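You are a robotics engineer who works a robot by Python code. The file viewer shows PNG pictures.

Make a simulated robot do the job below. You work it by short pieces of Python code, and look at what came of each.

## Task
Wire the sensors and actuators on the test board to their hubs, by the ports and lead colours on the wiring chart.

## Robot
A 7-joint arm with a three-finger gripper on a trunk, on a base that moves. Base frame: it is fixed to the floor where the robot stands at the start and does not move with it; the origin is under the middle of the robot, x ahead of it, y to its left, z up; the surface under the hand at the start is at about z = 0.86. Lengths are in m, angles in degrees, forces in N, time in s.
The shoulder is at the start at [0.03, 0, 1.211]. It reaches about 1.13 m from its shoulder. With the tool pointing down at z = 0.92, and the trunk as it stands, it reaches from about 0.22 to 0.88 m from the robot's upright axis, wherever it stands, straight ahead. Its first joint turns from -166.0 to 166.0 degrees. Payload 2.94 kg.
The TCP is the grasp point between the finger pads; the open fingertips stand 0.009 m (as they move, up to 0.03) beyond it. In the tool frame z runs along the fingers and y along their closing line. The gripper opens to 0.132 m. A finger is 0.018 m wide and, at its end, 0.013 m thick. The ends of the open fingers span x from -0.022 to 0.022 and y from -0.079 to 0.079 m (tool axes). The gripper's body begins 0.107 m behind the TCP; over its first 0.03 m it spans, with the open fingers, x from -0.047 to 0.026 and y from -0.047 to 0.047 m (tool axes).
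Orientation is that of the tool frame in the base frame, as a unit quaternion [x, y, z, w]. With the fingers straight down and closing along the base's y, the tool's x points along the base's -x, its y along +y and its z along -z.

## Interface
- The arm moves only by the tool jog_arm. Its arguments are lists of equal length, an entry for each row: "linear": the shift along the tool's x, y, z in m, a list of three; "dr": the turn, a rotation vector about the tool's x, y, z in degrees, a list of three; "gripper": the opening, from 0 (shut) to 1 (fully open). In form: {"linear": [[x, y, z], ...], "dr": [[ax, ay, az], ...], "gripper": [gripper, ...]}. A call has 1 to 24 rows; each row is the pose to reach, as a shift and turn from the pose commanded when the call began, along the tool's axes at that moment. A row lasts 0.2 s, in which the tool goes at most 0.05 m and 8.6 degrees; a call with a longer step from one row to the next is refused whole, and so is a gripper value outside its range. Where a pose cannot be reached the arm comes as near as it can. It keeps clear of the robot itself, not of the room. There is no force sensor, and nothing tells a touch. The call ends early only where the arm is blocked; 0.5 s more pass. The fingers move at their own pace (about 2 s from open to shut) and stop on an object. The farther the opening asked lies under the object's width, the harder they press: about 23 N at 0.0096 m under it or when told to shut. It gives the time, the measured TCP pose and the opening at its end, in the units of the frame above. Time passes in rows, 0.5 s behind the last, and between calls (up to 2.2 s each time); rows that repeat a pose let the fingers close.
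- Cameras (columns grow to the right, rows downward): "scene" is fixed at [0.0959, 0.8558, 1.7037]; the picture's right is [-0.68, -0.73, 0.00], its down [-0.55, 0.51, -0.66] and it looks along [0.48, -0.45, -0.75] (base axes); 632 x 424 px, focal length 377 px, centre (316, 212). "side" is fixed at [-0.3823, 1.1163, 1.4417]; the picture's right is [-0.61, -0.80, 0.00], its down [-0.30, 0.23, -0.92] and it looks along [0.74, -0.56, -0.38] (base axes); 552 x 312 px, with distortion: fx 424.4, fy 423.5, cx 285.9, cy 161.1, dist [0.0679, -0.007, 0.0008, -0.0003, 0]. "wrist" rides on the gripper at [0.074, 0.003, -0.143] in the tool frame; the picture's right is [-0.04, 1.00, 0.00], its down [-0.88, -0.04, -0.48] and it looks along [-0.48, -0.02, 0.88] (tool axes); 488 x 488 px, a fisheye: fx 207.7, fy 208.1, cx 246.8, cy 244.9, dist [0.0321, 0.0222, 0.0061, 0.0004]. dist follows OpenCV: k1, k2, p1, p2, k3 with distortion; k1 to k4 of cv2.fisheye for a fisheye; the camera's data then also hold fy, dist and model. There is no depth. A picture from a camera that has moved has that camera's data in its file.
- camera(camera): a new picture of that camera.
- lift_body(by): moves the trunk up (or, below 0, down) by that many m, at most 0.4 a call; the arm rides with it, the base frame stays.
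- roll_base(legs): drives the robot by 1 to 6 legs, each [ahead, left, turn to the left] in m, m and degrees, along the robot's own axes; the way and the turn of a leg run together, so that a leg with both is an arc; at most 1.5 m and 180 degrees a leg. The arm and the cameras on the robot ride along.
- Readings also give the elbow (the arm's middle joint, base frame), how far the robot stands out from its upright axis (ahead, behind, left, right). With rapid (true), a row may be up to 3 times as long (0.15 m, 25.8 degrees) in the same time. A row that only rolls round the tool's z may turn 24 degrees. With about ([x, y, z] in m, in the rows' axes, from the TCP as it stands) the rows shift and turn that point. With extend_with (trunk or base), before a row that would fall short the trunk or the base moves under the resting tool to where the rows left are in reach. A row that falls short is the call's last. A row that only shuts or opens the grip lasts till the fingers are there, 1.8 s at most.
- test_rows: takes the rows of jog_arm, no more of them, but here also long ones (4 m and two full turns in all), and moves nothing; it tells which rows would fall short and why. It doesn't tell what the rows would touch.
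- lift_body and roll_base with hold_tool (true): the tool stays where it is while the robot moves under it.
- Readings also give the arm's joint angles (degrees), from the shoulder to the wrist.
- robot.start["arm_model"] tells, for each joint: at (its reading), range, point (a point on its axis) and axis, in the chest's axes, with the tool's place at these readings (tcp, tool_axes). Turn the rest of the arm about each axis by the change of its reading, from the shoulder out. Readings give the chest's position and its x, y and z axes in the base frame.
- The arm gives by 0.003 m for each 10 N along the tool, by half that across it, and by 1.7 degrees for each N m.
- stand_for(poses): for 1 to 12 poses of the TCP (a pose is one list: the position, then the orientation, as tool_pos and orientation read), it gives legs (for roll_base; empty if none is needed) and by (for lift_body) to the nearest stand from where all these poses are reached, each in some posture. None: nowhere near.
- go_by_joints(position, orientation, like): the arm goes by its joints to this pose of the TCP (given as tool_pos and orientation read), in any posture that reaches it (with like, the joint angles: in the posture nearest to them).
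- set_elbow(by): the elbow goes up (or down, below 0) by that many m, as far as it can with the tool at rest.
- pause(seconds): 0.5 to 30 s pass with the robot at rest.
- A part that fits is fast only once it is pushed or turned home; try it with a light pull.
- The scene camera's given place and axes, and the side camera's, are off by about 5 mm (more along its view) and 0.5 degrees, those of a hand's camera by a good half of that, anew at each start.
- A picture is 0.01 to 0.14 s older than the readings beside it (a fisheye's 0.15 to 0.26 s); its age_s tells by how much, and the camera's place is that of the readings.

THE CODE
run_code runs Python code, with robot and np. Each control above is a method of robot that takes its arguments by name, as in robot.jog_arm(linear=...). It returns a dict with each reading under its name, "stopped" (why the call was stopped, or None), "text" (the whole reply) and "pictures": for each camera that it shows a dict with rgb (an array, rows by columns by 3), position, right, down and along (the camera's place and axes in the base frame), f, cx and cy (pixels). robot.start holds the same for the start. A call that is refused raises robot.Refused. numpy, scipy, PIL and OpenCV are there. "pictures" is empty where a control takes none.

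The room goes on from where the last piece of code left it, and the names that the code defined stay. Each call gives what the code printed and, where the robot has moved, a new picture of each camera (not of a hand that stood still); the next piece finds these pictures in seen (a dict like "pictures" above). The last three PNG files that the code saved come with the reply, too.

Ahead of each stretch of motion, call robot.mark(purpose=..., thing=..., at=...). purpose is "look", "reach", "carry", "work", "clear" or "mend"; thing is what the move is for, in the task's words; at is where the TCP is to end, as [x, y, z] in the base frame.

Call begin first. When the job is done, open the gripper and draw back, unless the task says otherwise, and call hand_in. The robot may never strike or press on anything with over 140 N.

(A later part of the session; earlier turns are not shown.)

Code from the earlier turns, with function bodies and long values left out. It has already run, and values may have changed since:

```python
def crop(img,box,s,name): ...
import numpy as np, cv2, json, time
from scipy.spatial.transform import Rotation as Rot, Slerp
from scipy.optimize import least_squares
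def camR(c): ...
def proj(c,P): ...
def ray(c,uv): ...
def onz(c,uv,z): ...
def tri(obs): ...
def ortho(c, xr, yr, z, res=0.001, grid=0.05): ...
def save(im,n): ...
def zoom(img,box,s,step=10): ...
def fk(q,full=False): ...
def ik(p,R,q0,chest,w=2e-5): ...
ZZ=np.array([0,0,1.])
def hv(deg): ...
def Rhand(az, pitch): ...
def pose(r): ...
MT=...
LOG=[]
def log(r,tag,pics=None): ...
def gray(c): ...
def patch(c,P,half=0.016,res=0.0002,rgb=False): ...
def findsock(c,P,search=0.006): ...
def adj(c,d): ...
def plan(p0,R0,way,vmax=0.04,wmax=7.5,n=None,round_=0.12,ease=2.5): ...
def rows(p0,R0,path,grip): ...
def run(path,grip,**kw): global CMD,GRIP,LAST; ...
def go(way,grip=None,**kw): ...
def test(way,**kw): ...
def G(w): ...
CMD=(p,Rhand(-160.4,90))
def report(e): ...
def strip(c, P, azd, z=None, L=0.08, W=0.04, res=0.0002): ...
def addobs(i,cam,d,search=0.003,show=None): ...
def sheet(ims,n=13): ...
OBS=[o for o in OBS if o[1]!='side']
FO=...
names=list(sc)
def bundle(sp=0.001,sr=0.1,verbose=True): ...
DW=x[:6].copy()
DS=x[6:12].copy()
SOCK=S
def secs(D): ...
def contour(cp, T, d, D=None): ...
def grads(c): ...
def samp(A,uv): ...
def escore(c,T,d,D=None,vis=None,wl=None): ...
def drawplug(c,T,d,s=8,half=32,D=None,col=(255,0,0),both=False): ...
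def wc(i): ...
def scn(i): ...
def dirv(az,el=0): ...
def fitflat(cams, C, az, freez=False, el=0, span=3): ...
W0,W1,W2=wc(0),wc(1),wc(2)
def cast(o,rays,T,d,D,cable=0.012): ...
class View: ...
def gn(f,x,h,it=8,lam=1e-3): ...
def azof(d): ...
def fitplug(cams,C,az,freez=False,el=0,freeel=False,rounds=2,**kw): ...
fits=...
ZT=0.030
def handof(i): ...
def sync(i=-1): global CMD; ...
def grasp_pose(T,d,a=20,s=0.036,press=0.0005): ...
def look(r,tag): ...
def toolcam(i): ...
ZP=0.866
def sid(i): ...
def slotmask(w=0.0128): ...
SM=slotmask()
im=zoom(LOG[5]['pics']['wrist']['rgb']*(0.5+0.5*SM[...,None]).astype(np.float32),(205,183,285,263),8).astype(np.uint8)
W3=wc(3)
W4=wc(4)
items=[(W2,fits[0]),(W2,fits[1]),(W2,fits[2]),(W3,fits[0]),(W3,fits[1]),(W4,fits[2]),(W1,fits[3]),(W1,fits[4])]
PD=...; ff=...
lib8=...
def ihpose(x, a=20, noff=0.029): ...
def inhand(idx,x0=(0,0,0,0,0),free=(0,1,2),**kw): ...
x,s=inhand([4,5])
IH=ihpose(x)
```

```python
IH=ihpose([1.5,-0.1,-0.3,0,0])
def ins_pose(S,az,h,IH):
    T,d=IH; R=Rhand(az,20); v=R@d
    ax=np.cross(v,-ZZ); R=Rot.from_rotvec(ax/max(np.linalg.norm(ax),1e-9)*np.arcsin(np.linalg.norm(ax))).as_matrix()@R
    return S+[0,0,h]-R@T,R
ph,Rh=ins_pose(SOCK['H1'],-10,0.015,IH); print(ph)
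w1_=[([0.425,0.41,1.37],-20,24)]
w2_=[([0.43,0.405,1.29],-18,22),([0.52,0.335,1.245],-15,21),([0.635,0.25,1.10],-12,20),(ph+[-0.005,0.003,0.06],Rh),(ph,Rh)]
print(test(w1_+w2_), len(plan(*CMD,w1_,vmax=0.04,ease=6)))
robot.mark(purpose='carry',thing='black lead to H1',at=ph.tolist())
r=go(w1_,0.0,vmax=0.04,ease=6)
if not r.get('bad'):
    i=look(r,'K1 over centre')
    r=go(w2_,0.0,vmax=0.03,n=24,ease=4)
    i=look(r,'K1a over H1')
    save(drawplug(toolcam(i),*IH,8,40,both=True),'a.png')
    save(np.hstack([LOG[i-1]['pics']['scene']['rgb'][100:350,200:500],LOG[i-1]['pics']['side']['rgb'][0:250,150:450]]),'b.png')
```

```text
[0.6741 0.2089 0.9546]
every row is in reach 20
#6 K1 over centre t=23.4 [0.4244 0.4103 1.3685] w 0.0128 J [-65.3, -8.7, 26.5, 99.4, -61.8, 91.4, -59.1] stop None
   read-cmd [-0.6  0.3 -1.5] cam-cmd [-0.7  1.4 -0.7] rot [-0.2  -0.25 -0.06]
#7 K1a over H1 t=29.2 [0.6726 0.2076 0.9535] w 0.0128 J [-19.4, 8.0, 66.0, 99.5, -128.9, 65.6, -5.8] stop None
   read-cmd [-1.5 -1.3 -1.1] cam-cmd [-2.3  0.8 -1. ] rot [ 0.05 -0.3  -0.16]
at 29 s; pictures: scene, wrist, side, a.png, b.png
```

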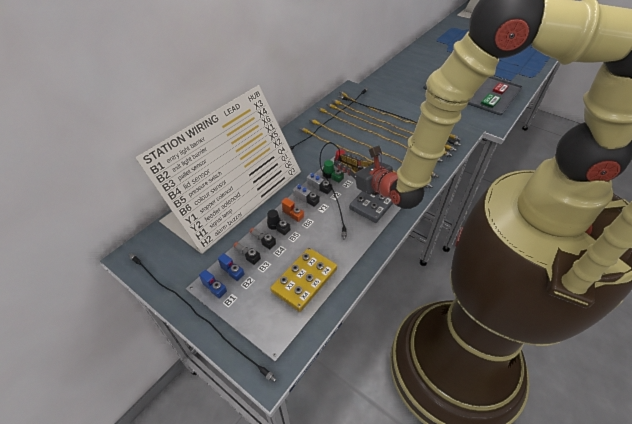

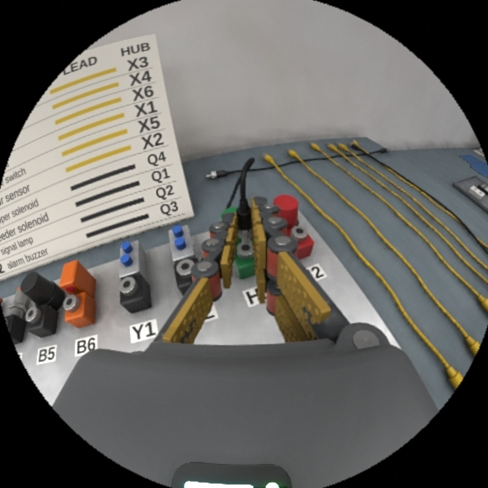

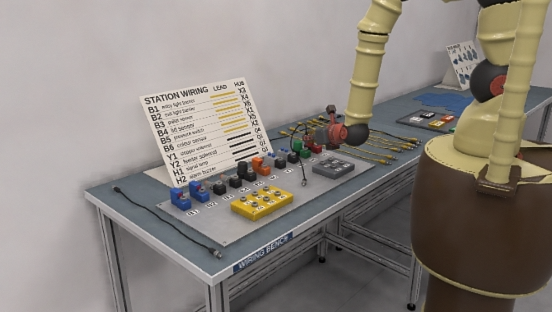

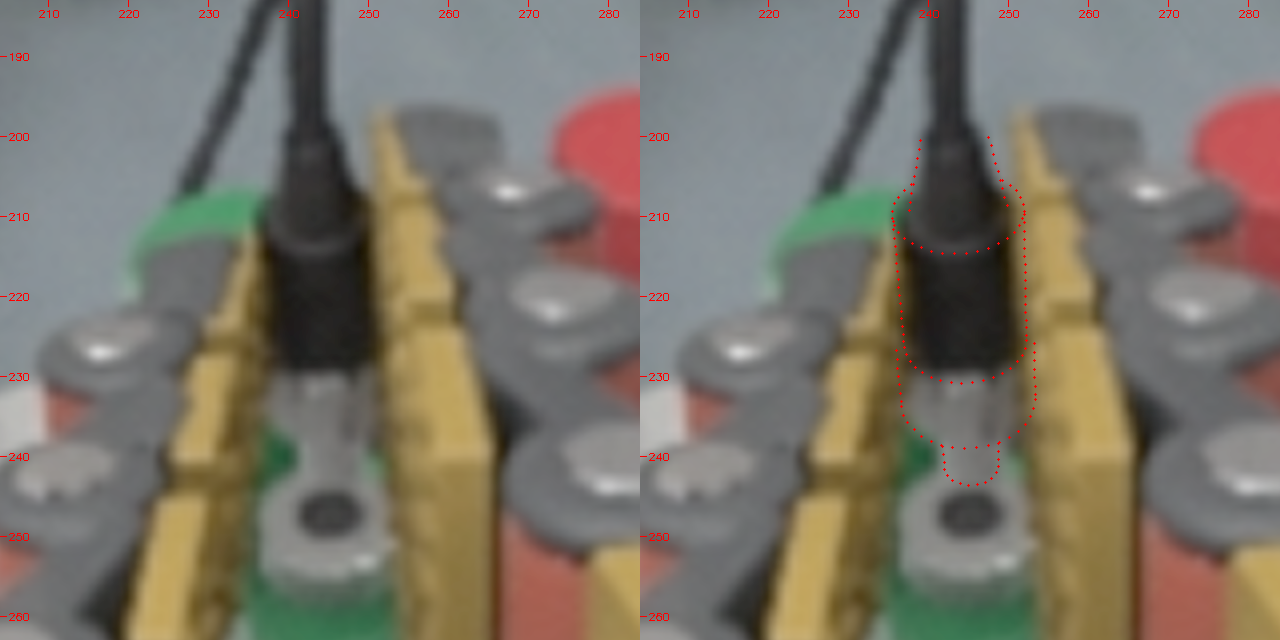

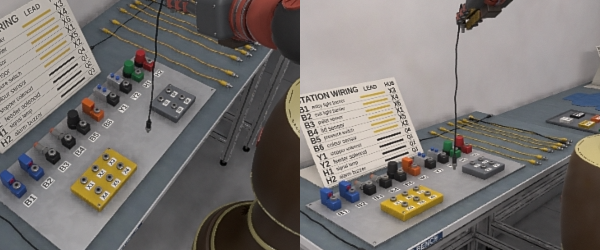

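```python
def basecam(i):
    e=LOG[i]
    if 'bc' not in e:
        c=e['pics']['wrist']; gray(c); p1,R1=handof(i); p2,R2=pose(e['r'])
        p=(p1+p2)/2; R=Rot.from_matrix([R1,R2]).mean(weights=[2,1]).as_matrix()
        o=dict(c); o['position']=p+R@MT['position']; o['right'],o['down'],o['along']=camR(MT)@R.T
        e['bc']=o; e['hp']=(p,R)
    return e['bc']
NZ={}
def wc(i): return adj(basecam(i),DW+NZ.get(i,0))
def hand(i):
    c=wc(i); m=adj(MT,DW); R=camR(c).T@camR(m); return c['position']-R@m['position'],R
def auto(i,keys,search=0.004):
    c=wc(i); ims=[]
    for k in keys:
        u,Q,s=findsock(c,SOCK[k],search); u,Q,s=findsock(c,Q,0.002)
        OBS[:]=[o for o in OBS if not(o[0]==i and o[1]=='wrist' and o[2]==k)]+[(i,'wrist',k,u)]
        im=patch(c,Q,0.014,0.00028,True)[0].copy(); cv2.circle(im,(50,50),32,(255,0,0),1); cv2.circle(im,(50,50),1,(255,0,0),-1); cv2.putText(im,'%d %s'%(i,k),(0,10),0,0.4,(0,255,0),1); ims.append(im)
    return ims
def bundle(sp=0.0006,sr=0.08,verbose=1):
    global DW,DS,SOCK,NZ,XB
    idx=sorted({o[0] for o in OBS if o[1]=='wrist'})
    x0=np.r_[DW,DS,0.009,0.03,0,SOCK['Q1'][2],SOCK['B1'][2],np.array([SOCK[k][:2] for k in names]).ravel(),np.concatenate([NZ.get(i,np.zeros(6)) for i in idx])]
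    grp={}
    for o in OBS: grp.setdefault((o[0],o[1]),[]).append(o)
    def unpack(x):
        S={k:np.r_[x[17+2*i:19+2*i],x[15] if k[0] in 'XQ' else x[16]] for i,k in enumerate(names)}
        return S,{i:x[57+6*j:63+6*j] for j,i in enumerate(idx)}
    def f(x):
        S,N=unpack(x); res=[x[:3]/0.003,np.degrees(x[3:6])/0.3,x[6:9]/0.006,np.degrees(x[9:12])/0.5,[(x[12]-0.009)/0.0007,(x[13]-0.03)/0.001,x[14]/0.001]]
        for i in idx: res+=[N[i][:3]/sp,np.degrees(N[i][3:])/sr]
        for (i,cam),os_ in grp.items():
            c=adj(basecam(i),x[:6]+N[i]) if cam=='wrist' else adj(LOG[i]['pics'][cam],x[6:12])
            res.append(((proj(c,np.array([S[o[2]] for o in os_]))-np.array([o[3] for o in os_]))/0.2).ravel())
        m=adj(MT,x[:6])
        res.append(((proj(m,np.array([[a,b+np.sign(b)*x[14],x[12+t]] for _,(a,b,t) in FO]))-np.array([u for u,_ in FO]))/0.6).ravel())
        return np.concatenate(res)
    s=least_squares(f,x0,x_scale=0.001,loss='soft_l1',f_scale=2,max_nfev=12); x=s.x
    sd=np.sqrt(np.diag(np.linalg.inv(s.jac.T@s.jac)))
    SOCK,NZ=unpack(x); DW=x[:6].copy(); DS=x[6:12].copy()
    if verbose:
        print('rms %.2f'%np.sqrt(np.mean(s.fun**2)),'dW',(x[:3]*1e3).round(2),np.degrees(x[3:6]).round(2),'sd',(sd[:3]*1e3).round(2),'tips',x[12:15],'z',x[15:17],sd[15:17])
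        for i in idx[-verbose:]: print('  N',i,(NZ[i][:3]*1e3).round(2),np.degrees(NZ[i][3:]).round(2),[(o[2],*(proj(wc(i),SOCK[o[2]])-o[3]).round(1).tolist()) for o in grp[(i,'wrist')]])
ims=auto(7,['H1','Y1','B6','B5'],0.006)+auto(3,['H2','H1','Q2','Q4','Q1','Q3'])+auto(4,['H2','H1','Q2','Q4','Q1','Q3'])
save(sheet(ims,8),'a.png')
bundle(verbose=6)
print(SOCK['H1'],hand(7)[0],CMD[0])
```

```text
rms 0.69 dW [1.88 2.63 3.96] [ 0.57 -0.12  0.13] sd [0.31 0.53 0.81] tips [0.0084 0.03   0.0007] z [0.9007 0.9024] [0.0008 0.0007]
  N 0 [0.13 0.28 0.02] [ 0.02 -0.   -0.03] [('Q4', 0.1, -0.0), ('Q3', -0.0, 0.2), ('Q2', -0.1, -0.0), ('Q1', 0.0, -0.0), ('B6', -0.1, -0.0), ('B5', 0.1, 0.0)]
  N 1 [ 0.6  -0.16 -0.07] [-0.06  0.   -0.06] [('Q4', 0.2, -0.0), ('Q3', 0.1, -0.0), ('Q2', 0.0, 0.1), ('Q1', -0.0, 0.0), ('H2', 0.1, -0.2), ('H1', -0.2, 0.1), ('X6', -0.0, -0.0), ('X5', -0.1, -0.1), ('X4', 0.1, -0.0), ('X3', -0.0, 0.1), ('X2', -0.0, -0.0), ('X1', 0.1, 0.1), ('B3', -0.0, -0.0), ('B2', 0.0, 0.0), ('B1', -0.2, -0.0)]
  N 2 [ 0.29 -0.56  0.16] [-0.04  0.03  0.01] [('H2', 0.1, 0.0), ('H1', -0.0, -0.1), ('Q2', -0.0, -0.1), ('Q4', -0.1, 0.1), ('Q1', 0.0, 0.0), ('Q3', 0.1, -0.1)]
  N 3 [-0.02  0.34  0.03] [0.07 0.02 0.02] [('H2', -0.2, -0.1), ('H1', 0.7, 0.2), ('Q2', 0.0, 0.1), ('Q4', 0.1, -0.7), ('Q1', -0.4, 0.2), ('Q3', -0.0, 0.1)]
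  N 4 [-1.18  0.18 -0.1 ] [ 0.03 -0.06  0.09] [('H2', -0.0, -0.1), ('H1', -0.4, 0.5), ('Q2', 0.0, 0.0), ('Q4', -0.0, -0.2), ('Q1', 0.4, -0.3), ('Q3', 0.1, 0.1)]
  N 7 [ 1.05  0.3  -0.24] [ 0.03 -0.04 -0.01] [('H1', 0.1, 0.0), ('Y1', 0.0, 0.0), ('B6', -0.0, -0.0), ('B5', -0.0, -0.0)]
[0.7028 0.2027 0.9024] [0.6716 0.2076 0.9535] [0.6741 0.2089 0.9546]
at 29 s; pictures: a.png
```

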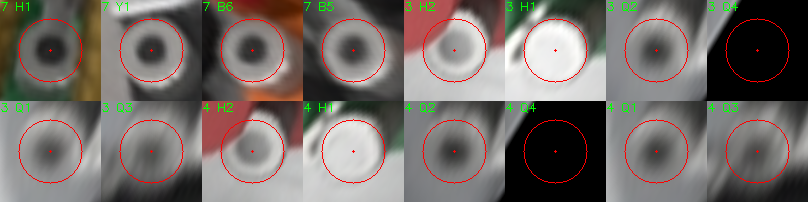

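```python
OBS[:]=[o for o in OBS if not(o[0] in(3,4) and o[2] in('H1','Q4','Q3'))]
bundle(verbose=1)
for idx,(T,d,_) in (((1,2,3),fits[1]),((1,2,4,7),fits[2]),((1,2,3,4),fits[0])):
    T,d,s=fitplug([wc(i) for i in idx],T-0.025*d,azof(d),True,margin=4); print(idx,T,azof(d),s)
    if idx==(1,2,3):
        for j in (3,4):
            p,R=hand(j); t=R.T@(T-p); print('  tip in tool',t,'noff',t@[np.sin(np.radians(20)),0,np.cos(np.radians(20))],'low corner z',(p+R@[0.022,0,0.03])[2])
x,s=inhand([7],[1.5,-0.1,-0.3,0,0]); print(x,s)
p,R=hand(7); T,d=ihpose(x); print('tip - socket',(p+R@T-SOCK['H1'])*1e3,R@d)
save(drawplug(toolcam(7),T,d,10,30),'a.png')
```

```text
rms 0.46 dW [1.86 2.51 4.29] [ 0.57 -0.12  0.07] sd [0.31 0.54 0.8 ] tips [0.0085 0.0301 0.0007] z [0.9008 0.9027] [0.0008 0.0006]
  N 7 [ 0.75  0.15 -0.21] [ 0.02 -0.03 -0.01] [('H1', 0.1, 0.0), ('Y1', 0.0, 0.0), ('B6', -0.0, -0.0), ('B5', -0.0, -0.0)]
(1, 2, 3) [0.854  0.2343 0.8666] 94.53304586322129 3.8414727852830537
  tip in tool [-0.024   0.0006  0.0399] noff 0.02927222259048291 low corner z 0.8598811134942654
  tip in tool [-0.024  -0.0001  0.0382] noff 0.027628246534463125 low corner z 0.8582874481980214
(1, 2, 4, 7) [0.9169 0.241  0.8678] 97.14111433726482 3.6546119276359876
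(1, 2, 3, 4) [0.9977 0.1104 0.8634] 10.9328788103542 3.772027725491331
[ 1.7025 -0.117   0.1119  0.      0.    ] 4.660106401343704
tip - socket [-2.9202 -0.3655 12.9876] [-0.0073 -0.0091 -0.9999]
at 29 s; pictures: a.png
```

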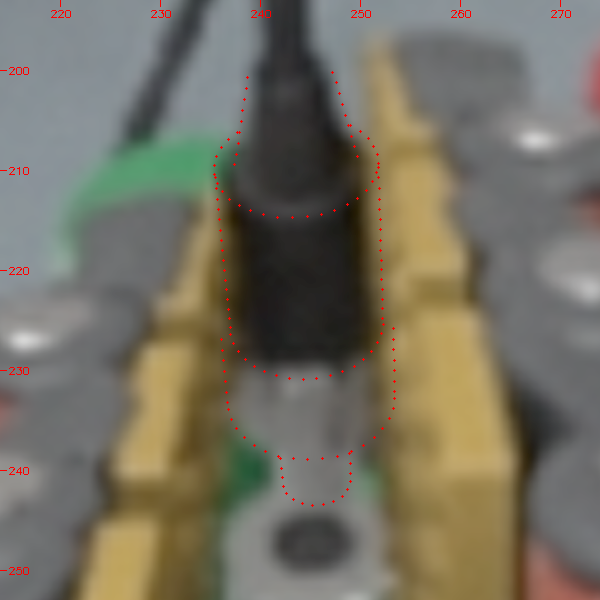

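```python
IH=ihpose(x,noff=0.0288)
p,R=hand(7); off=p+R@IH[0]-SOCK['H1']; print(off)
pz=CMD[0]-off   # commanded TCP with the tip at the socket's mouth
robot.mark(purpose='work',thing='black lead into H1',at=(pz-[0,0,0.012]).tolist())
r=go([(pz+[0,0,0.004],CMD[1]),(pz-[0,0,0.003],CMD[1])],vmax=0.004,ease=1.5)
i=look(r,'K1a entering H1')
ims=auto(i,['Y1','B6','B5']); bundle(verbose=1)
p,R=hand(i); print('tip - socket',(p+R@IH[0]-SOCK['H1'])*1e3)
save(drawplug(toolcam(i),*IH,10,30,both=True),'a.png')
```

```text
[-0.0031 -0.0003  0.013 ]
#8 K1a entering H1 t=30.5 [0.6749 0.2078 0.9395] w 0.0128 J [-19.1, 10.3, 66.8, 97.4, -129.5, 66.2, -4.9] stop None
   read-cmd [-2.3 -1.5  0.8] cam-cmd [-1.2 -1.3 -1.3] rot [-0.02 -0.33 -0.16]
rms 0.46 dW [1.95 2.42 4.16] [ 0.57 -0.09  0.07] sd [0.3  0.54 0.77] tips [0.0086 0.0302 0.0007] z [0.9006 0.9026] [0.0007 0.0006]
  N 8 [-0.18 -0.4  -0.43] [-0.01  0.05 -0.02] [('Y1', 0.0, -0.1), ('B6', -0.0, 0.0), ('B5', -0.1, 0.0)]
tip - socket [ 0.7927  0.0535 -1.4094]
at 31 s; pictures: scene, wrist, side, a.png
```

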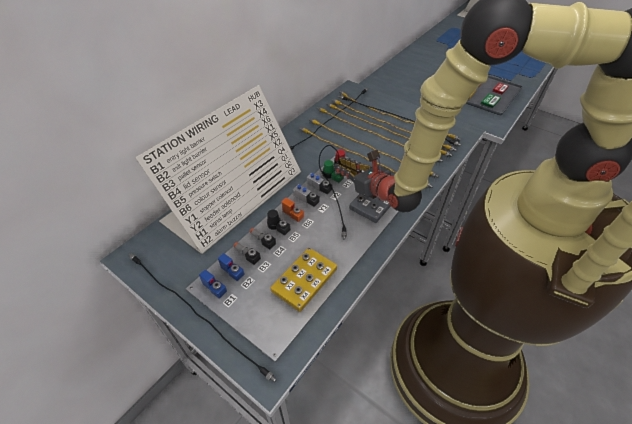

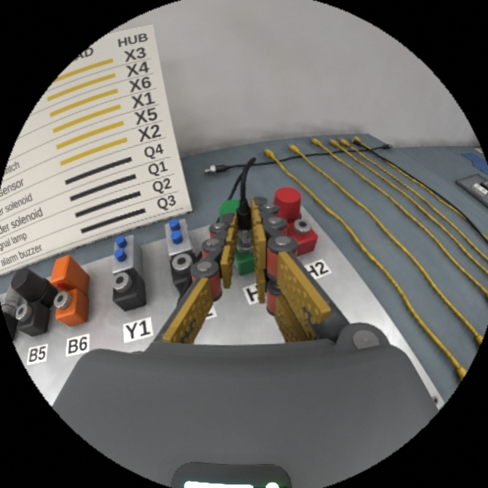

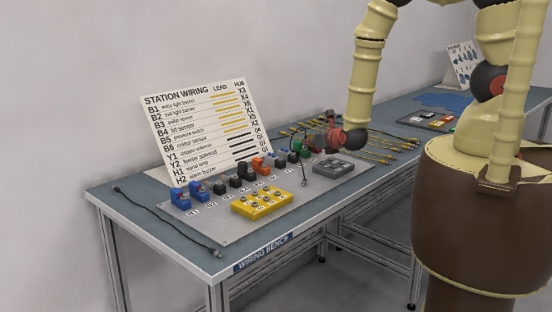

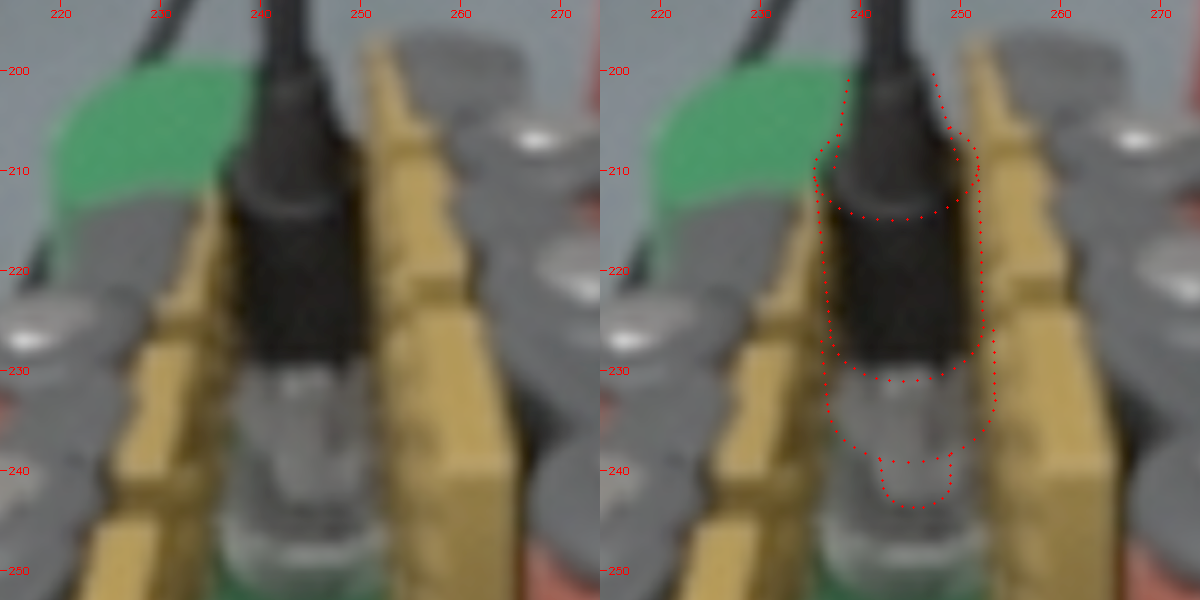

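```python
r=go([(pz+[0.0003,0,-0.008],CMD[1])],vmax=0.003,ease=1)
i=look(r,'K1a deeper H1')
ims=auto(i,['Y1','B6','B5']); bundle(verbose=1)
p,R=hand(i); print('tip - socket',(p+R@IH[0]-SOCK['H1'])*1e3)
save(drawplug(toolcam(i),*IH,10,30,both=True),'a.png')
```

```text
#9 K1a deeper H1 t=31.4 [0.6753 0.2076 0.9349] w 0.0128 J [-19.0, 11.0, 67.0, 96.7, -129.7, 66.6, -4.7] stop None
   read-cmd [-2.2 -1.7  1.2] cam-cmd [-2.6 -0.5  1.9] rot [-0.09 -0.15 -0.16]
rms 0.45 dW [1.92 2.42 4.22] [ 0.57 -0.1   0.08] sd [0.29 0.53 0.76] tips [0.0086 0.0302 0.0007] z [0.9006 0.9025] [0.0007 0.0006]
  N 9 [-0.08 -0.15  0.19] [-0.01 -0.02 -0.02] [('Y1', -0.0, 0.0), ('B6', 0.0, -0.0), ('B5', 0.0, -0.0)]
tip - socket [ 0.8098 -0.0762 -5.0447]
at 31 s; pictures: scene, wrist, side, a.png
```

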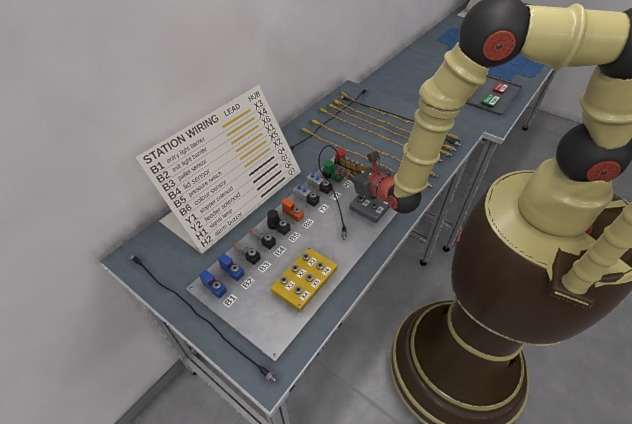

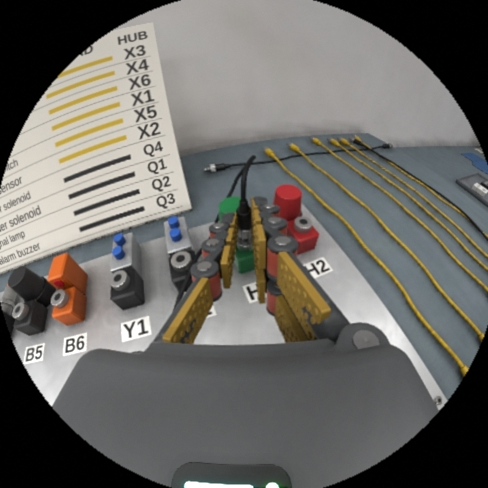

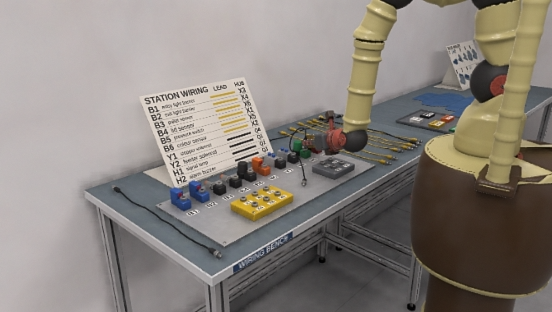

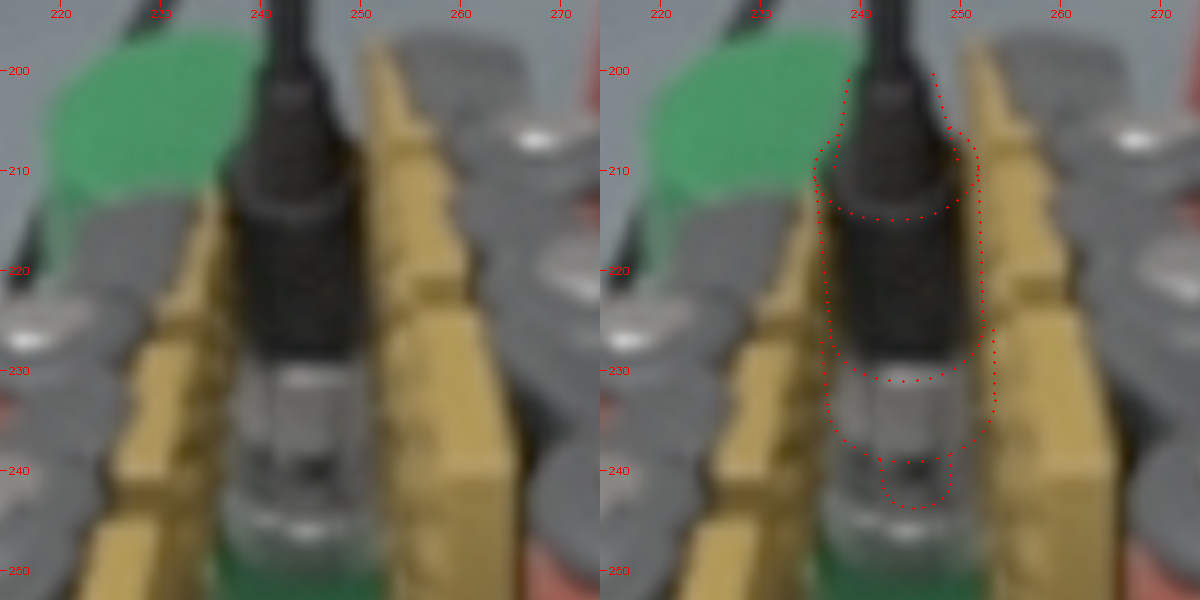

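```python
r=go([(pz+[0.0003,0,-0.014],CMD[1])],vmax=0.003,ease=1)
i=look(r,'K1a home H1')
ims=auto(i,['Y1','B6','B5']); bundle(verbose=1)
p,R=hand(i); print('tip - socket',(p+R@IH[0]-SOCK['H1'])*1e3)
save(drawplug(toolcam(i),*IH,10,30,both=True),'a.png')
```

```text
#10 K1a home H1 t=32.4 [0.676  0.2088 0.9326] w 0.0128 J [-19.0, 11.8, 67.2, 95.9, -129.7, 67.1, -4.4] stop None
   read-cmd [-1.5 -0.5  4.9] cam-cmd [-1.4  0.2  3.9] rot [-0.05  0.27 -0.09]
rms 0.45 dW [1.92 2.44 4.3 ] [ 0.57 -0.11  0.07] sd [0.29 0.53 0.75] tips [0.0086 0.0302 0.0007] z [0.9006 0.9025] [0.0007 0.0006]
  N 10 [0.54 0.22 0.2 ] [ 0.01 -0.03  0.02] [('Y1', 0.1, -0.0), ('B6', 0.0, 0.0), ('B5', -0.0, 0.0)]
tip - socket [ 1.4841  0.2311 -8.3697]
at 32 s; pictures: scene, wrist, side, a.png
```

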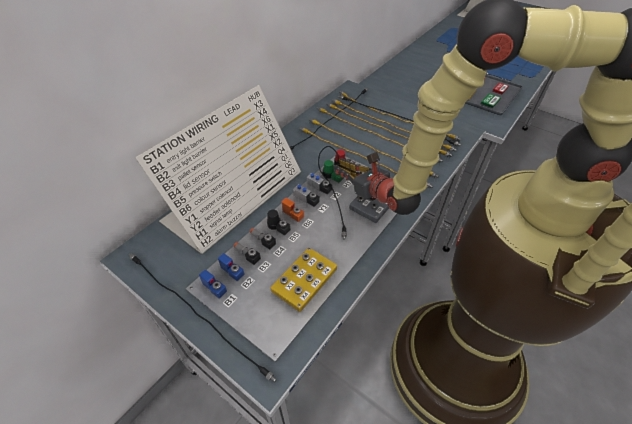

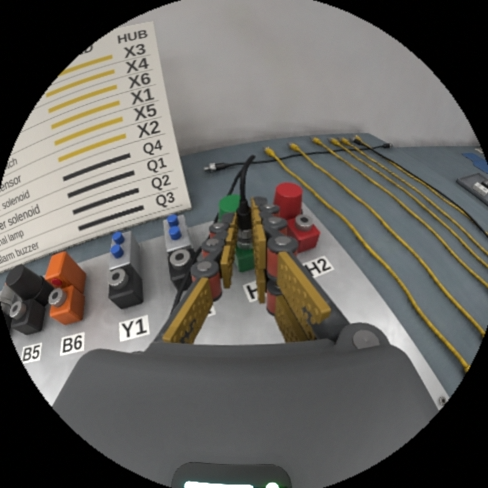

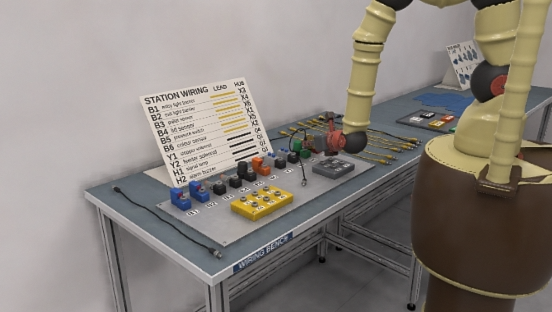

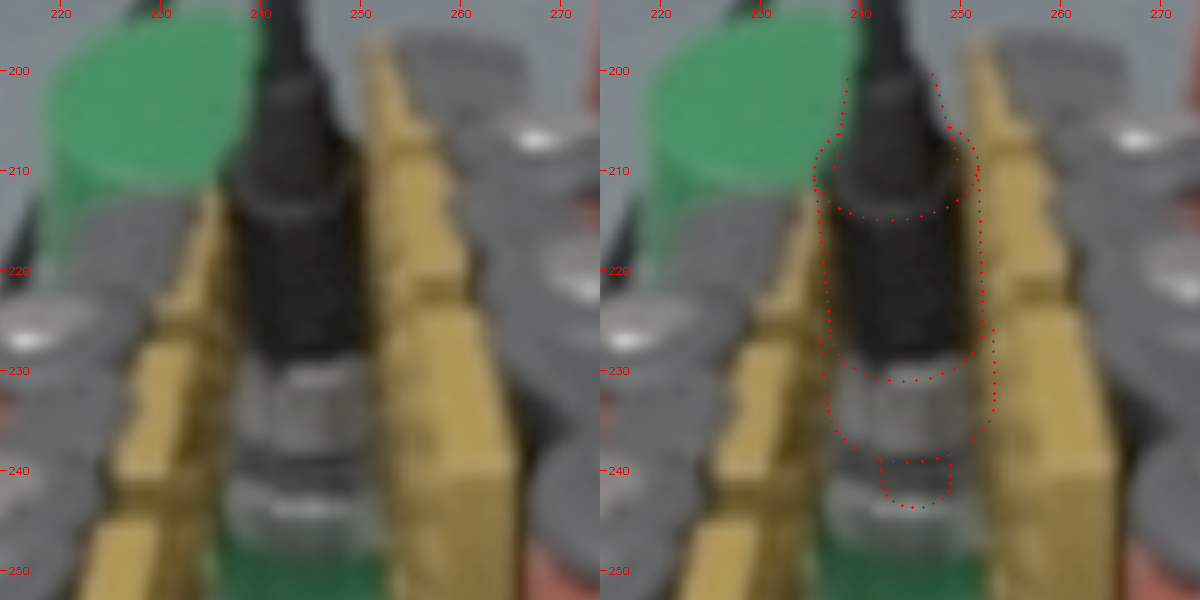

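```python
for i in (2,3,4,5,6,7,8,9,10):
    e=LOG[i]; r_=e['r']; q=np.array(r_['joint angles']); a,B=fk(q); CA=np.array(r_['chest axes']).T
    A0=Rot.from_euler('z',19.65,degrees=True).as_matrix()
    cm=e.get('cmd',(np.zeros(3),np.eye(3)))
    print(i,'fk-cmd',((A0@a+[0.125,0.021,1.21]-cm[0])*1e3).round(1),np.degrees(Rot.from_matrix(cm[1].T@A0@B).as_rotvec()).round(2),'chest',r_['chest position'],CA[:,2],r_['trunk travel left (down, up)'])
def ringdraw(i,S,s=14,half=16,rad=(0.004,0.0083),dz=(0,-0.007)):
    c=wc(i); u=proj(c,S); box=(int(u[0]-half),int(u[1]-half),int(u[0]-half)+2*half,int(u[1]-half)+2*half)
    im=zoom(c['rgb'],box,s,5); im=(255*np.clip(im/170.,0,1)**0.8).astype(np.uint8); raw=im.copy(); t=np.linspace(0,2*np.pi,40)
    for rr in rad:
        for q in (proj(c,S+np.stack([rr*np.cos(t),rr*np.sin(t),0*t],1))-box[:2])*s: cv2.circle(im,(int(q[0]),int(q[1])),1,(0,255,255),-1)
    m=toolcam(i)
    P,Tn,v,lab=contour(m['position'],*IH)
    for q in (proj(m,P[v])-box[:2])*s: cv2.circle(im,(int(q[0]),int(q[1])),1,(255,0,0),-1)
    for q in (proj(m,np.array([[-0.022,0.0064,0.03],[-0.004,0.0064,0.03],[-0.009,-0.0064,0.03]]))-box[:2])*s: cv2.circle(im,(int(q[0]),int(q[1])),3,(255,0,255),-1)
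    return np.vstack([raw,im])
save(np.hstack([ringdraw(i,SOCK['H1'],11) for i in (7,8,9,10)]),'a.png')
```

```text
2 fk-cmd [838.  186.3 950.7] [-119.11  113.52   20.57] chest [0.1306, 0.023, 1.2105] [0.0058 0.0017 1.    ] [-0.275, 0.265]
3 fk-cmd [-6.9 -2.7  9.4] [ 0.33 -0.28  0.  ] chest [0.1301, 0.0229, 1.2105] [0.0054 0.0017 1.    ] [-0.275, 0.265]
4 fk-cmd [-7.6 -2.5  8.5] [ 0.26 -0.35  0.1 ] chest [0.1308, 0.023, 1.2104] [0.0059 0.0018 1.    ] [-0.275, 0.265]
5 fk-cmd [-6.4 -3.7  3.6] [ 0.26 -0.09  0.34] chest [0.1275, 0.022, 1.21] [0.0025 0.0012 1.    ] [-0.275, 0.265]
6 fk-cmd [-6.1 -6.3  2.3] [-0.09  0.    0.27] chest [0.1245, 0.0242, 1.2094] [0.0008 0.0036 1.    ] [-0.275, 0.265]
7 fk-cmd [-8.1 -5.   3.4] [ 0.13 -0.06 -0.04] chest [0.1273, 0.0241, 1.2099] [0.0029 0.0029 1.    ] [-0.275, 0.265]
8 fk-cmd [-8.  -5.3  4.2] [ 0.08 -0.07  0.01] chest [0.1275, 0.0242, 1.2098] [0.0031 0.003  1.    ] [-0.275, 0.265]
9 fk-cmd [-6.4 -5.   6.1] [0.08 0.21 0.03] chest [0.1265, 0.0232, 1.2101] [0.0024 0.0028 1.    ] [-0.275, 0.265]
10 fk-cmd [-4.5 -4.4  8.9] [-0.01  0.57  0.19] chest [0.1262, 0.0243, 1.2096] [0.0017 0.0026 1.    ] [-0.275, 0.265]
at 32 s; pictures: a.png
```

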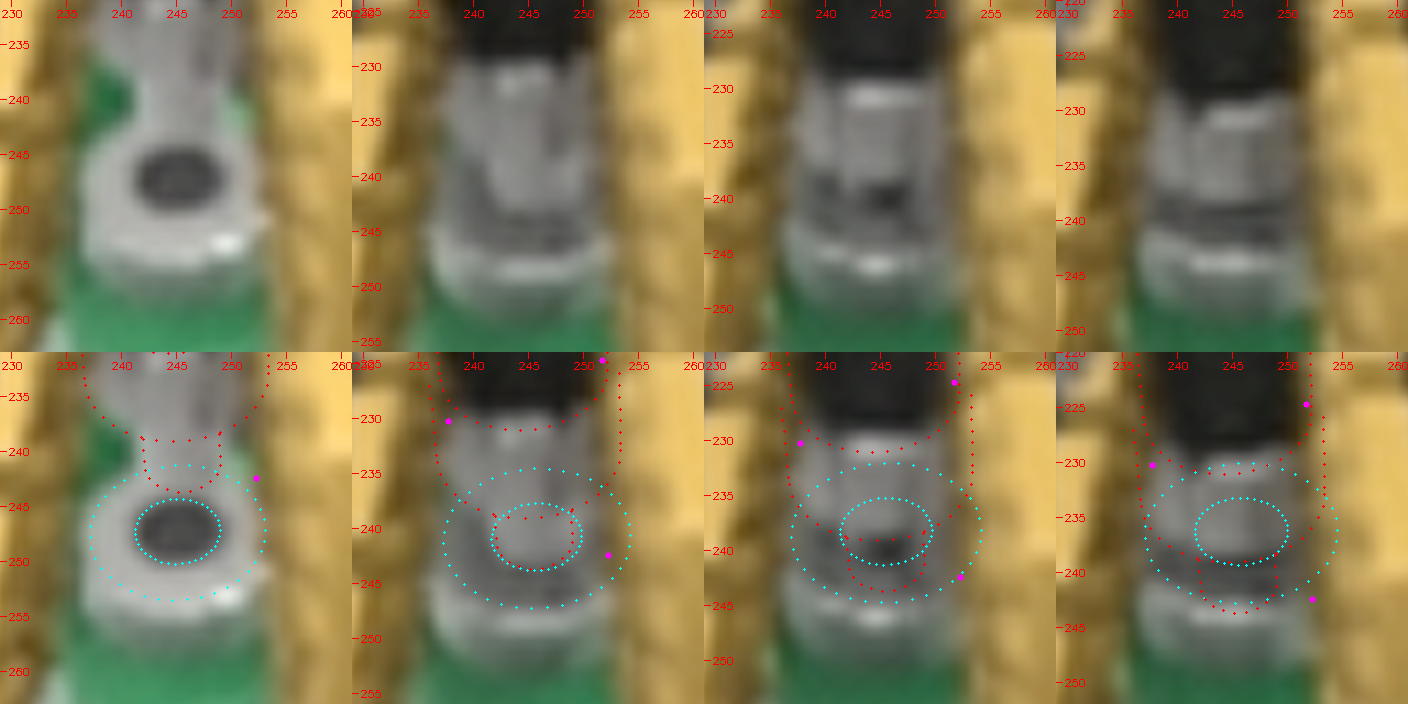

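```python
def fkdev(i):
    e=LOG[i]; r_=e['r']; a,B=fk(np.array(r_['joint angles'])); A0=Rot.from_euler('z',19.65,degrees=True).as_matrix(); cm=e['cmd']
    print('   fk-cmd',((A0@a+[0.125,0.021,1.21]-cm[0])*1e3).round(1),np.degrees(Rot.from_matrix(cm[1].T@A0@B).as_rotvec()).round(2),'chest tilt',np.array(r_['chest axes'])[2,:2])
r=go([(pz+[-0.001,0,-0.020],CMD[1])],vmax=0.003,ease=1)
i=look(r,'K1a home2 H1'); fkdev(i)
ims=auto(i,['Y1','B6','B5']); bundle(verbose=1)
p,R=hand(i); print('tip - socket',(p+R@IH[0]-SOCK['H1'])*1e3)
save(np.hstack([ringdraw(j,SOCK['H1'],11,22) for j in (10,i)]),'a.png')
```

```text
#11 K1a home2 H1 t=33.4 [0.6764 0.2081 0.9261] w 0.0128 J [-19.2, 12.7, 67.8, 95.1, -129.8, 68.0, -3.7] stop None
   read-cmd [ 0.2 -1.2  4.4] cam-cmd [ 0.3 -0.3  5.2] rot [-0.06  0.7   0.03]
   fk-cmd [-4.5 -4.4  9.2] [0.04 1.02 0.28] chest tilt [0.0019 0.0024]
rms 0.44 dW [1.92 2.47 4.25] [ 0.57 -0.1   0.07] sd [0.29 0.53 0.74] tips [0.0086 0.0301 0.0007] z [0.9007 0.9026] [0.0007 0.0005]
  N 11 [ 0.07  0.39 -0.14] [0.02 0.01 0.03] [('Y1', 0.0, -0.0), ('B6', -0.0, 0.0), ('B5', 0.0, 0.0)]
tip - socket [  1.9228   0.3088 -13.6646]
at 33 s; pictures: scene, wrist, side, a.png
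```

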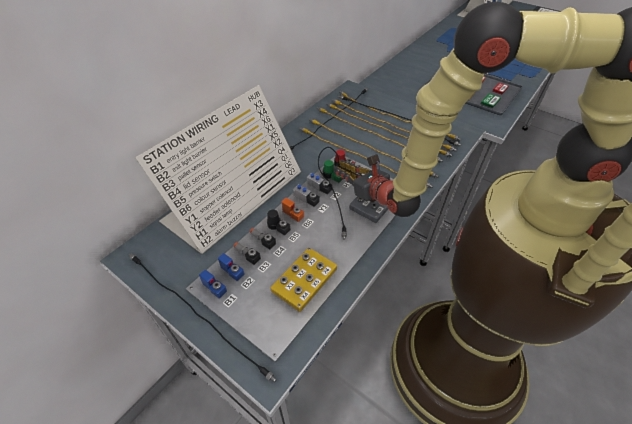

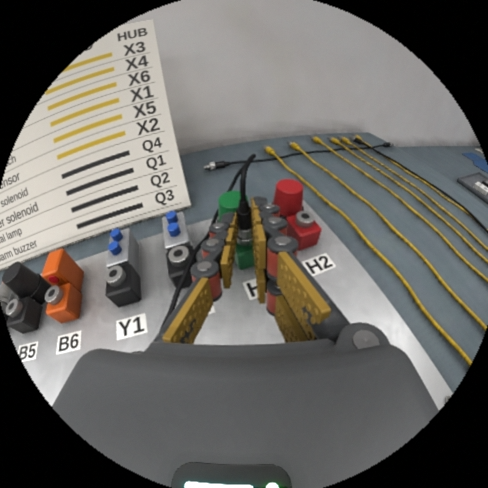

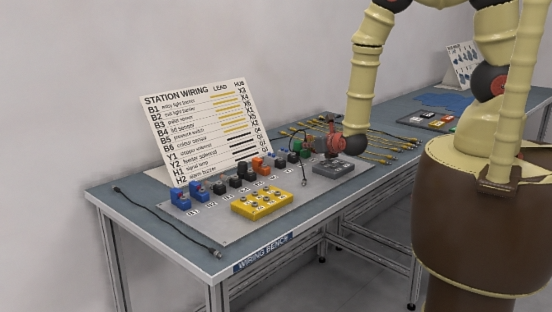

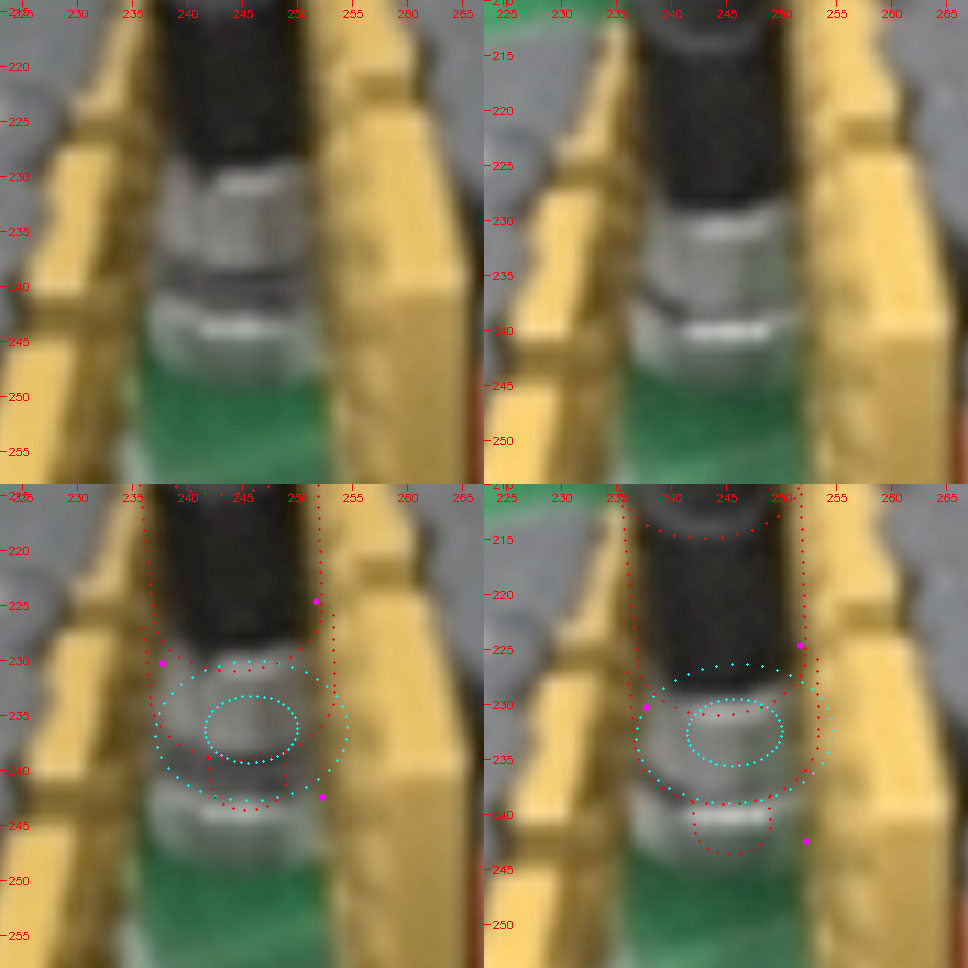

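```python
r=go([(pz+[0.001,0,-0.009],CMD[1])],vmax=0.005,ease=1)
i=look(r,'K1a pull H1'); fkdev(i)
ims=auto(i,['Y1','B6','B5']); bundle(verbose=1)
p,R=hand(i); print('tip - socket',(p+R@IH[0]-SOCK['H1'])*1e3)
save(np.hstack([ringdraw(j,SOCK['H1'],11,22) for j in (11,i)])[:484],'a.png')
save(ortho(scn(i),(0.42,0.8),(0.1,0.55),0.87,res=0.0006),'b.png')
```

```text
#12 K1a pull H1 t=34.4 [0.6761 0.2085 0.9278] w 0.0122 J [-18.7, 11.3, 67.0, 96.5, -130.0, 65.8, -4.5] stop None
   read-cmd [-2.1 -0.8 -4.9] cam-cmd [-1.1 -0.1 -4.3] rot [ 0.16 -1.06 -0.23]
   fk-cmd [-6.9 -5.8  1.8] [ 0.12 -0.64  0.14] chest tilt [0.004  0.0034]
rms 0.46 dW [1.87 2.5  4.35] [ 0.57 -0.12  0.07] sd [0.29 0.53 0.74] tips [0.0086 0.0301 0.0007] z [0.9007 0.9027] [0.0007 0.0005]
  N 12 [0.13 0.39 1.06] [-0.   -0.09  0.02] [('Y1', -0.1, 0.1), ('B6', 0.0, -0.0), ('B5', 0.1, -0.0)]
tip - socket [  1.6423   0.2402 -13.8882]
at 34 s; pictures: scene, wrist, side, a.png, b.png
```

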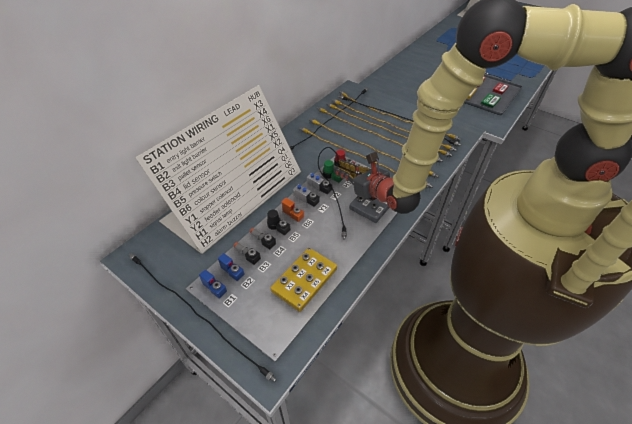

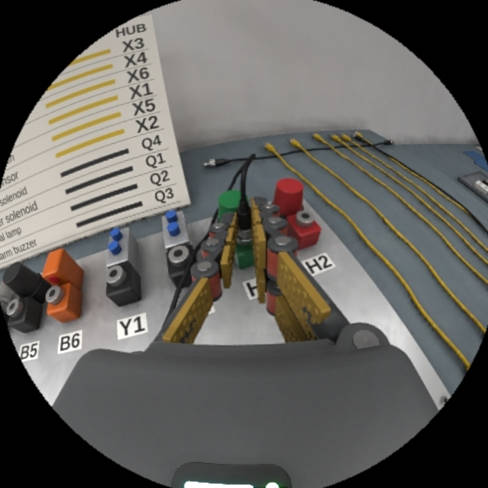

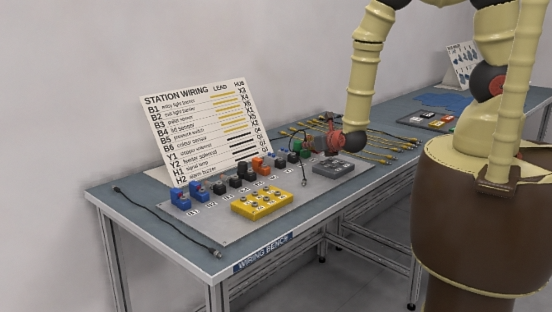

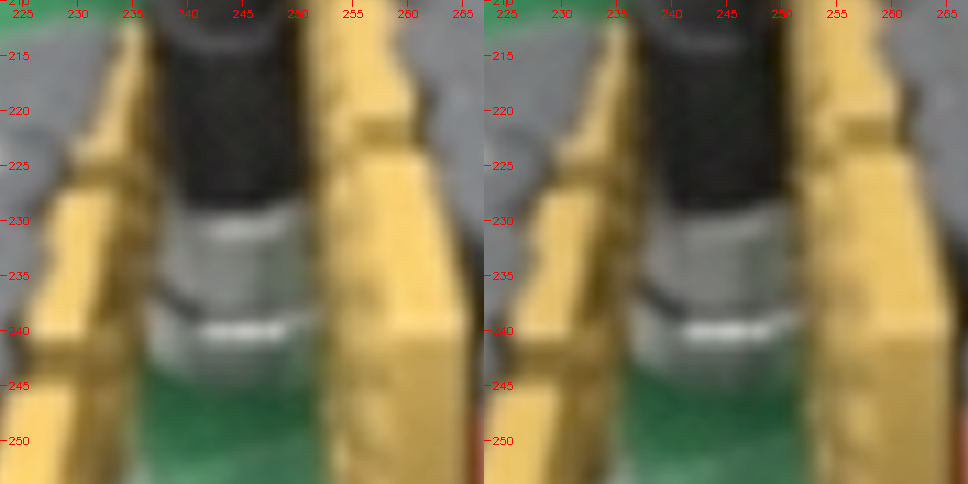

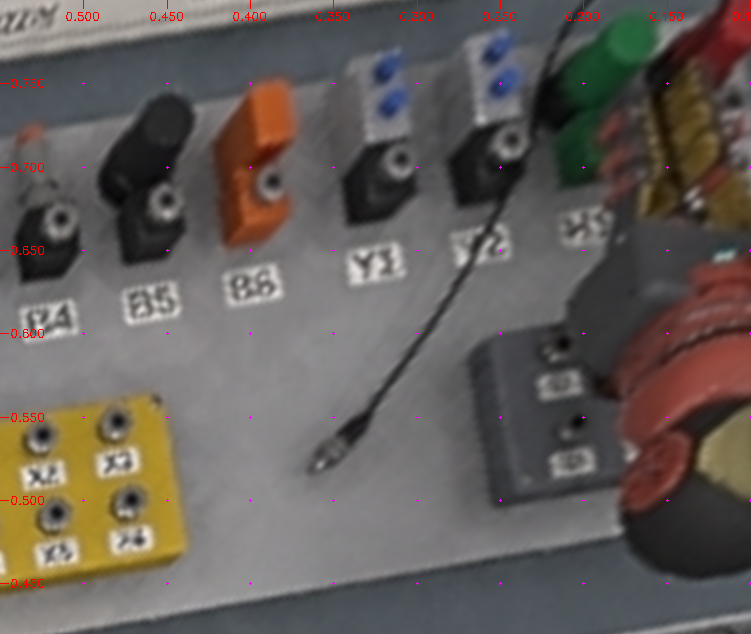

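```python
ZB=0.8705
T,d,s=fitplug([scn(12)],[0.537,0.345,ZB],137,margin=3); print(T,azof(d),s)
pg,Rg=grasp_pose(T,d); hov=pg+[0,0,0.04]
pn=pz+[0.001,0,-0.0125]; Rn=CMD[1]
way=[(pn-Rn[:,2]*0.035+[0,0,0.008],Rn),([0.60,0.245,1.03],-20,45),(hov+[0.005,-0.01,0.04],azof(d)-180,100),(hov,Rg)]
print(test(way),len(plan(*CMD,way)))
robot.mark(purpose='clear',thing='black lead in H1',at=way[0][0].tolist())
r=run([(pn,Rn),(pn,Rn)],[G(0.028)]*2)
print(r['width'])
robot.mark(purpose='reach',thing='black lead, free plug',at=pg.tolist())
r=go(way,G(0.028))
i=look(r,'hover K1b'); fkdev(i)
T,d,s=fitplug([wc(i)],T-0.025*d,azof(d),margin=4,rounds=3); print(T,azof(d),s)
save(drawplug(wc(i),T,d,8,36,both=True),'a.png')
```

```text
[0.5163 0.3631 0.8705] 138.02611826004156 3.700660021074429
every row is in reach 17
0.0274
#13 hover K1b t=39.4 [0.5442 0.3336 0.9385] w 0.0274 J [-8.1, 26.7, 17.9, 107.8, 30.9, 38.9, -136.5] stop None
   read-cmd [-1.2 -3.3  0.3] cam-cmd [-1.5 -0.   1.4] rot [-0.19 -0.12  0.03]
   fk-cmd [-7.3 -5.2  6. ] [ 0.28  0.03 -0.14] chest tilt [0.0037 0.0032]
[0.5133 0.3683 0.8705] 135.21099750801557 4.806736673800148
at 39 s; pictures: scene, wrist, side, a.png
```

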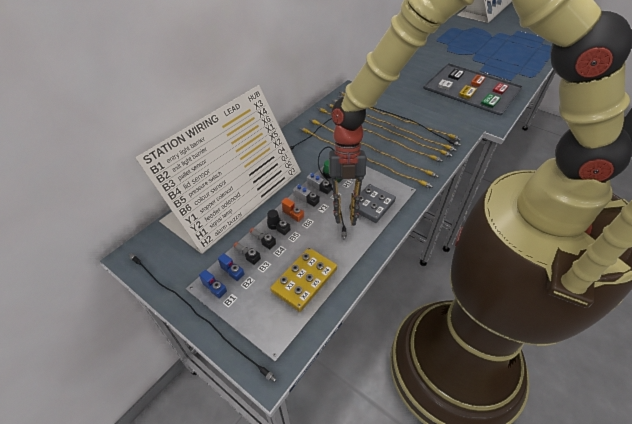

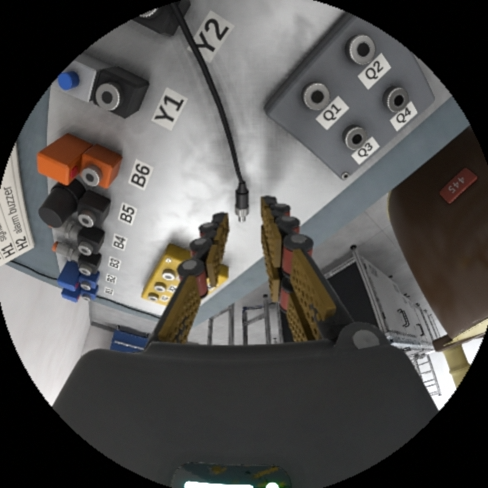

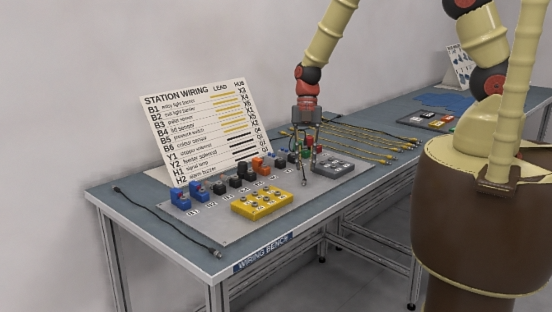

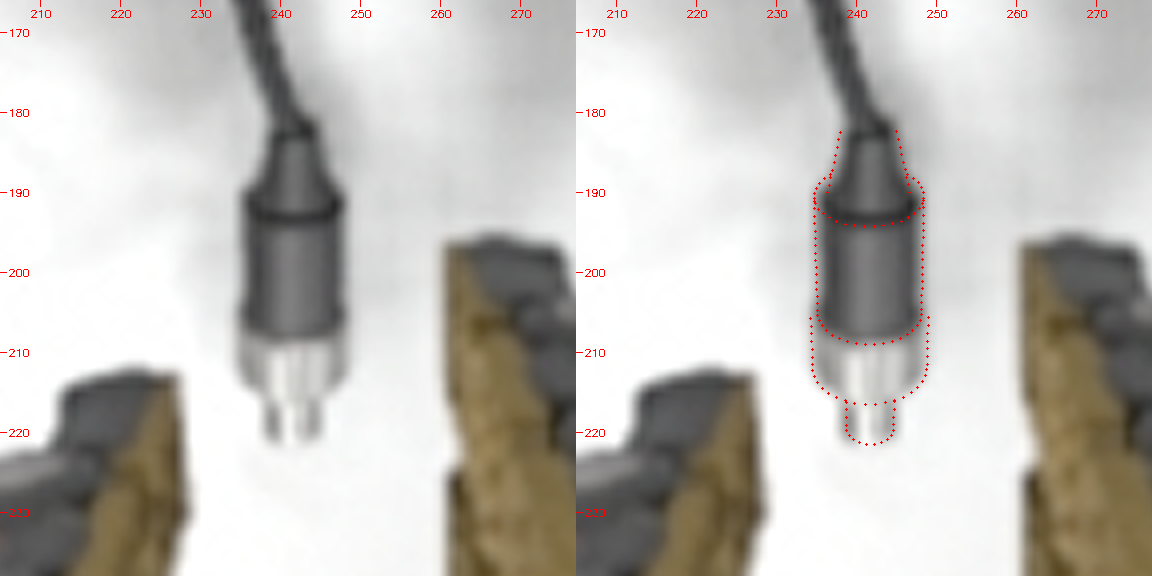

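```python
ims=auto(13,['Q1','Q2','Q3','Q4','Y1','B6','B5','B4','X2','X3']); save(sheet(ims,10),'a.png')
bundle(verbose=1)
T,d,s=fitplug([wc(13),scn(12),scn(10)],T-0.025*d,azof(d),True,margin=3,rounds=3); print(T,azof(d),s)
# board height from the labels seen in two wrist pictures
def planez(ia,ib,C,zs,half=0.02,ca=None,cb=None):
    out=[]
    for z in zs:
        a=patch(ca or wc(ia),np.r_[C,z],half,0.0005)[0]; b=patch(cb or wc(ib),np.r_[C,z],half,0.0005)[0]
        a=cv2.GaussianBlur(a,(0,0),2)-cv2.GaussianBlur(a,(0,0),8); b=cv2.GaussianBlur(b,(0,0),2)-cv2.GaussianBlur(b,(0,0),8)
        out.append(np.corrcoef(a.ravel(),b.ravel())[0,1])
    return round(float(zs[int(np.argmax(out))]),4),round(max(out),2)
zs=np.arange(0.855,0.875,0.0002)
print('Y1',planez(13,7,[0.637,0.324],zs),planez(13,12,[0.637,0.324],zs),planez(13,0,[0.637,0.324],zs,cb=scn(0)))
print('B6',planez(13,7,[0.624,0.398],zs),planez(13,12,[0.624,0.398],zs),planez(13,0,[0.624,0.398],zs,cb=scn(0)))
print('H2',planez(1,12,[0.671,0.133],zs),planez(1,2,[0.671,0.133],zs))
```

```text
rms 0.46 dW [1.87 2.45 4.9 ] [ 0.56 -0.12  0.06] sd [0.24 0.33 0.46] tips [0.0087 0.03   0.0006] z [0.9005 0.9024] [0.0005 0.0004]
  N 13 [0.1  0.47 0.3 ] [-0.   -0.02  0.02] [('Q1', -0.0, 0.1), ('Q2', 0.0, 0.0), ('Q3', 0.0, 0.0), ('Q4', -0.0, -0.0), ('Y1', -0.1, -0.0), ('B6', -0.0, 0.0), ('B5', -0.0, -0.1), ('B4', -0.0, 0.1), ('X2', 0.1, -0.0), ('X3', 0.1, -0.0)]
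[0.5131 0.3686 0.8711] 134.75585201714426 4.56171719088405
Y1 (0.8682, np.float64(0.85)) (0.8686, np.float64(0.9)) (0.8688, np.float64(0.8))
B6 (0.868, np.float64(0.83)) (0.8682, np.float64(0.91)) (0.8684, np.float64(0.73))
H2 (0.8686, np.float64(0.83)) (0.8688, np.float64(0.68))
at 39 s; pictures: a.png
```

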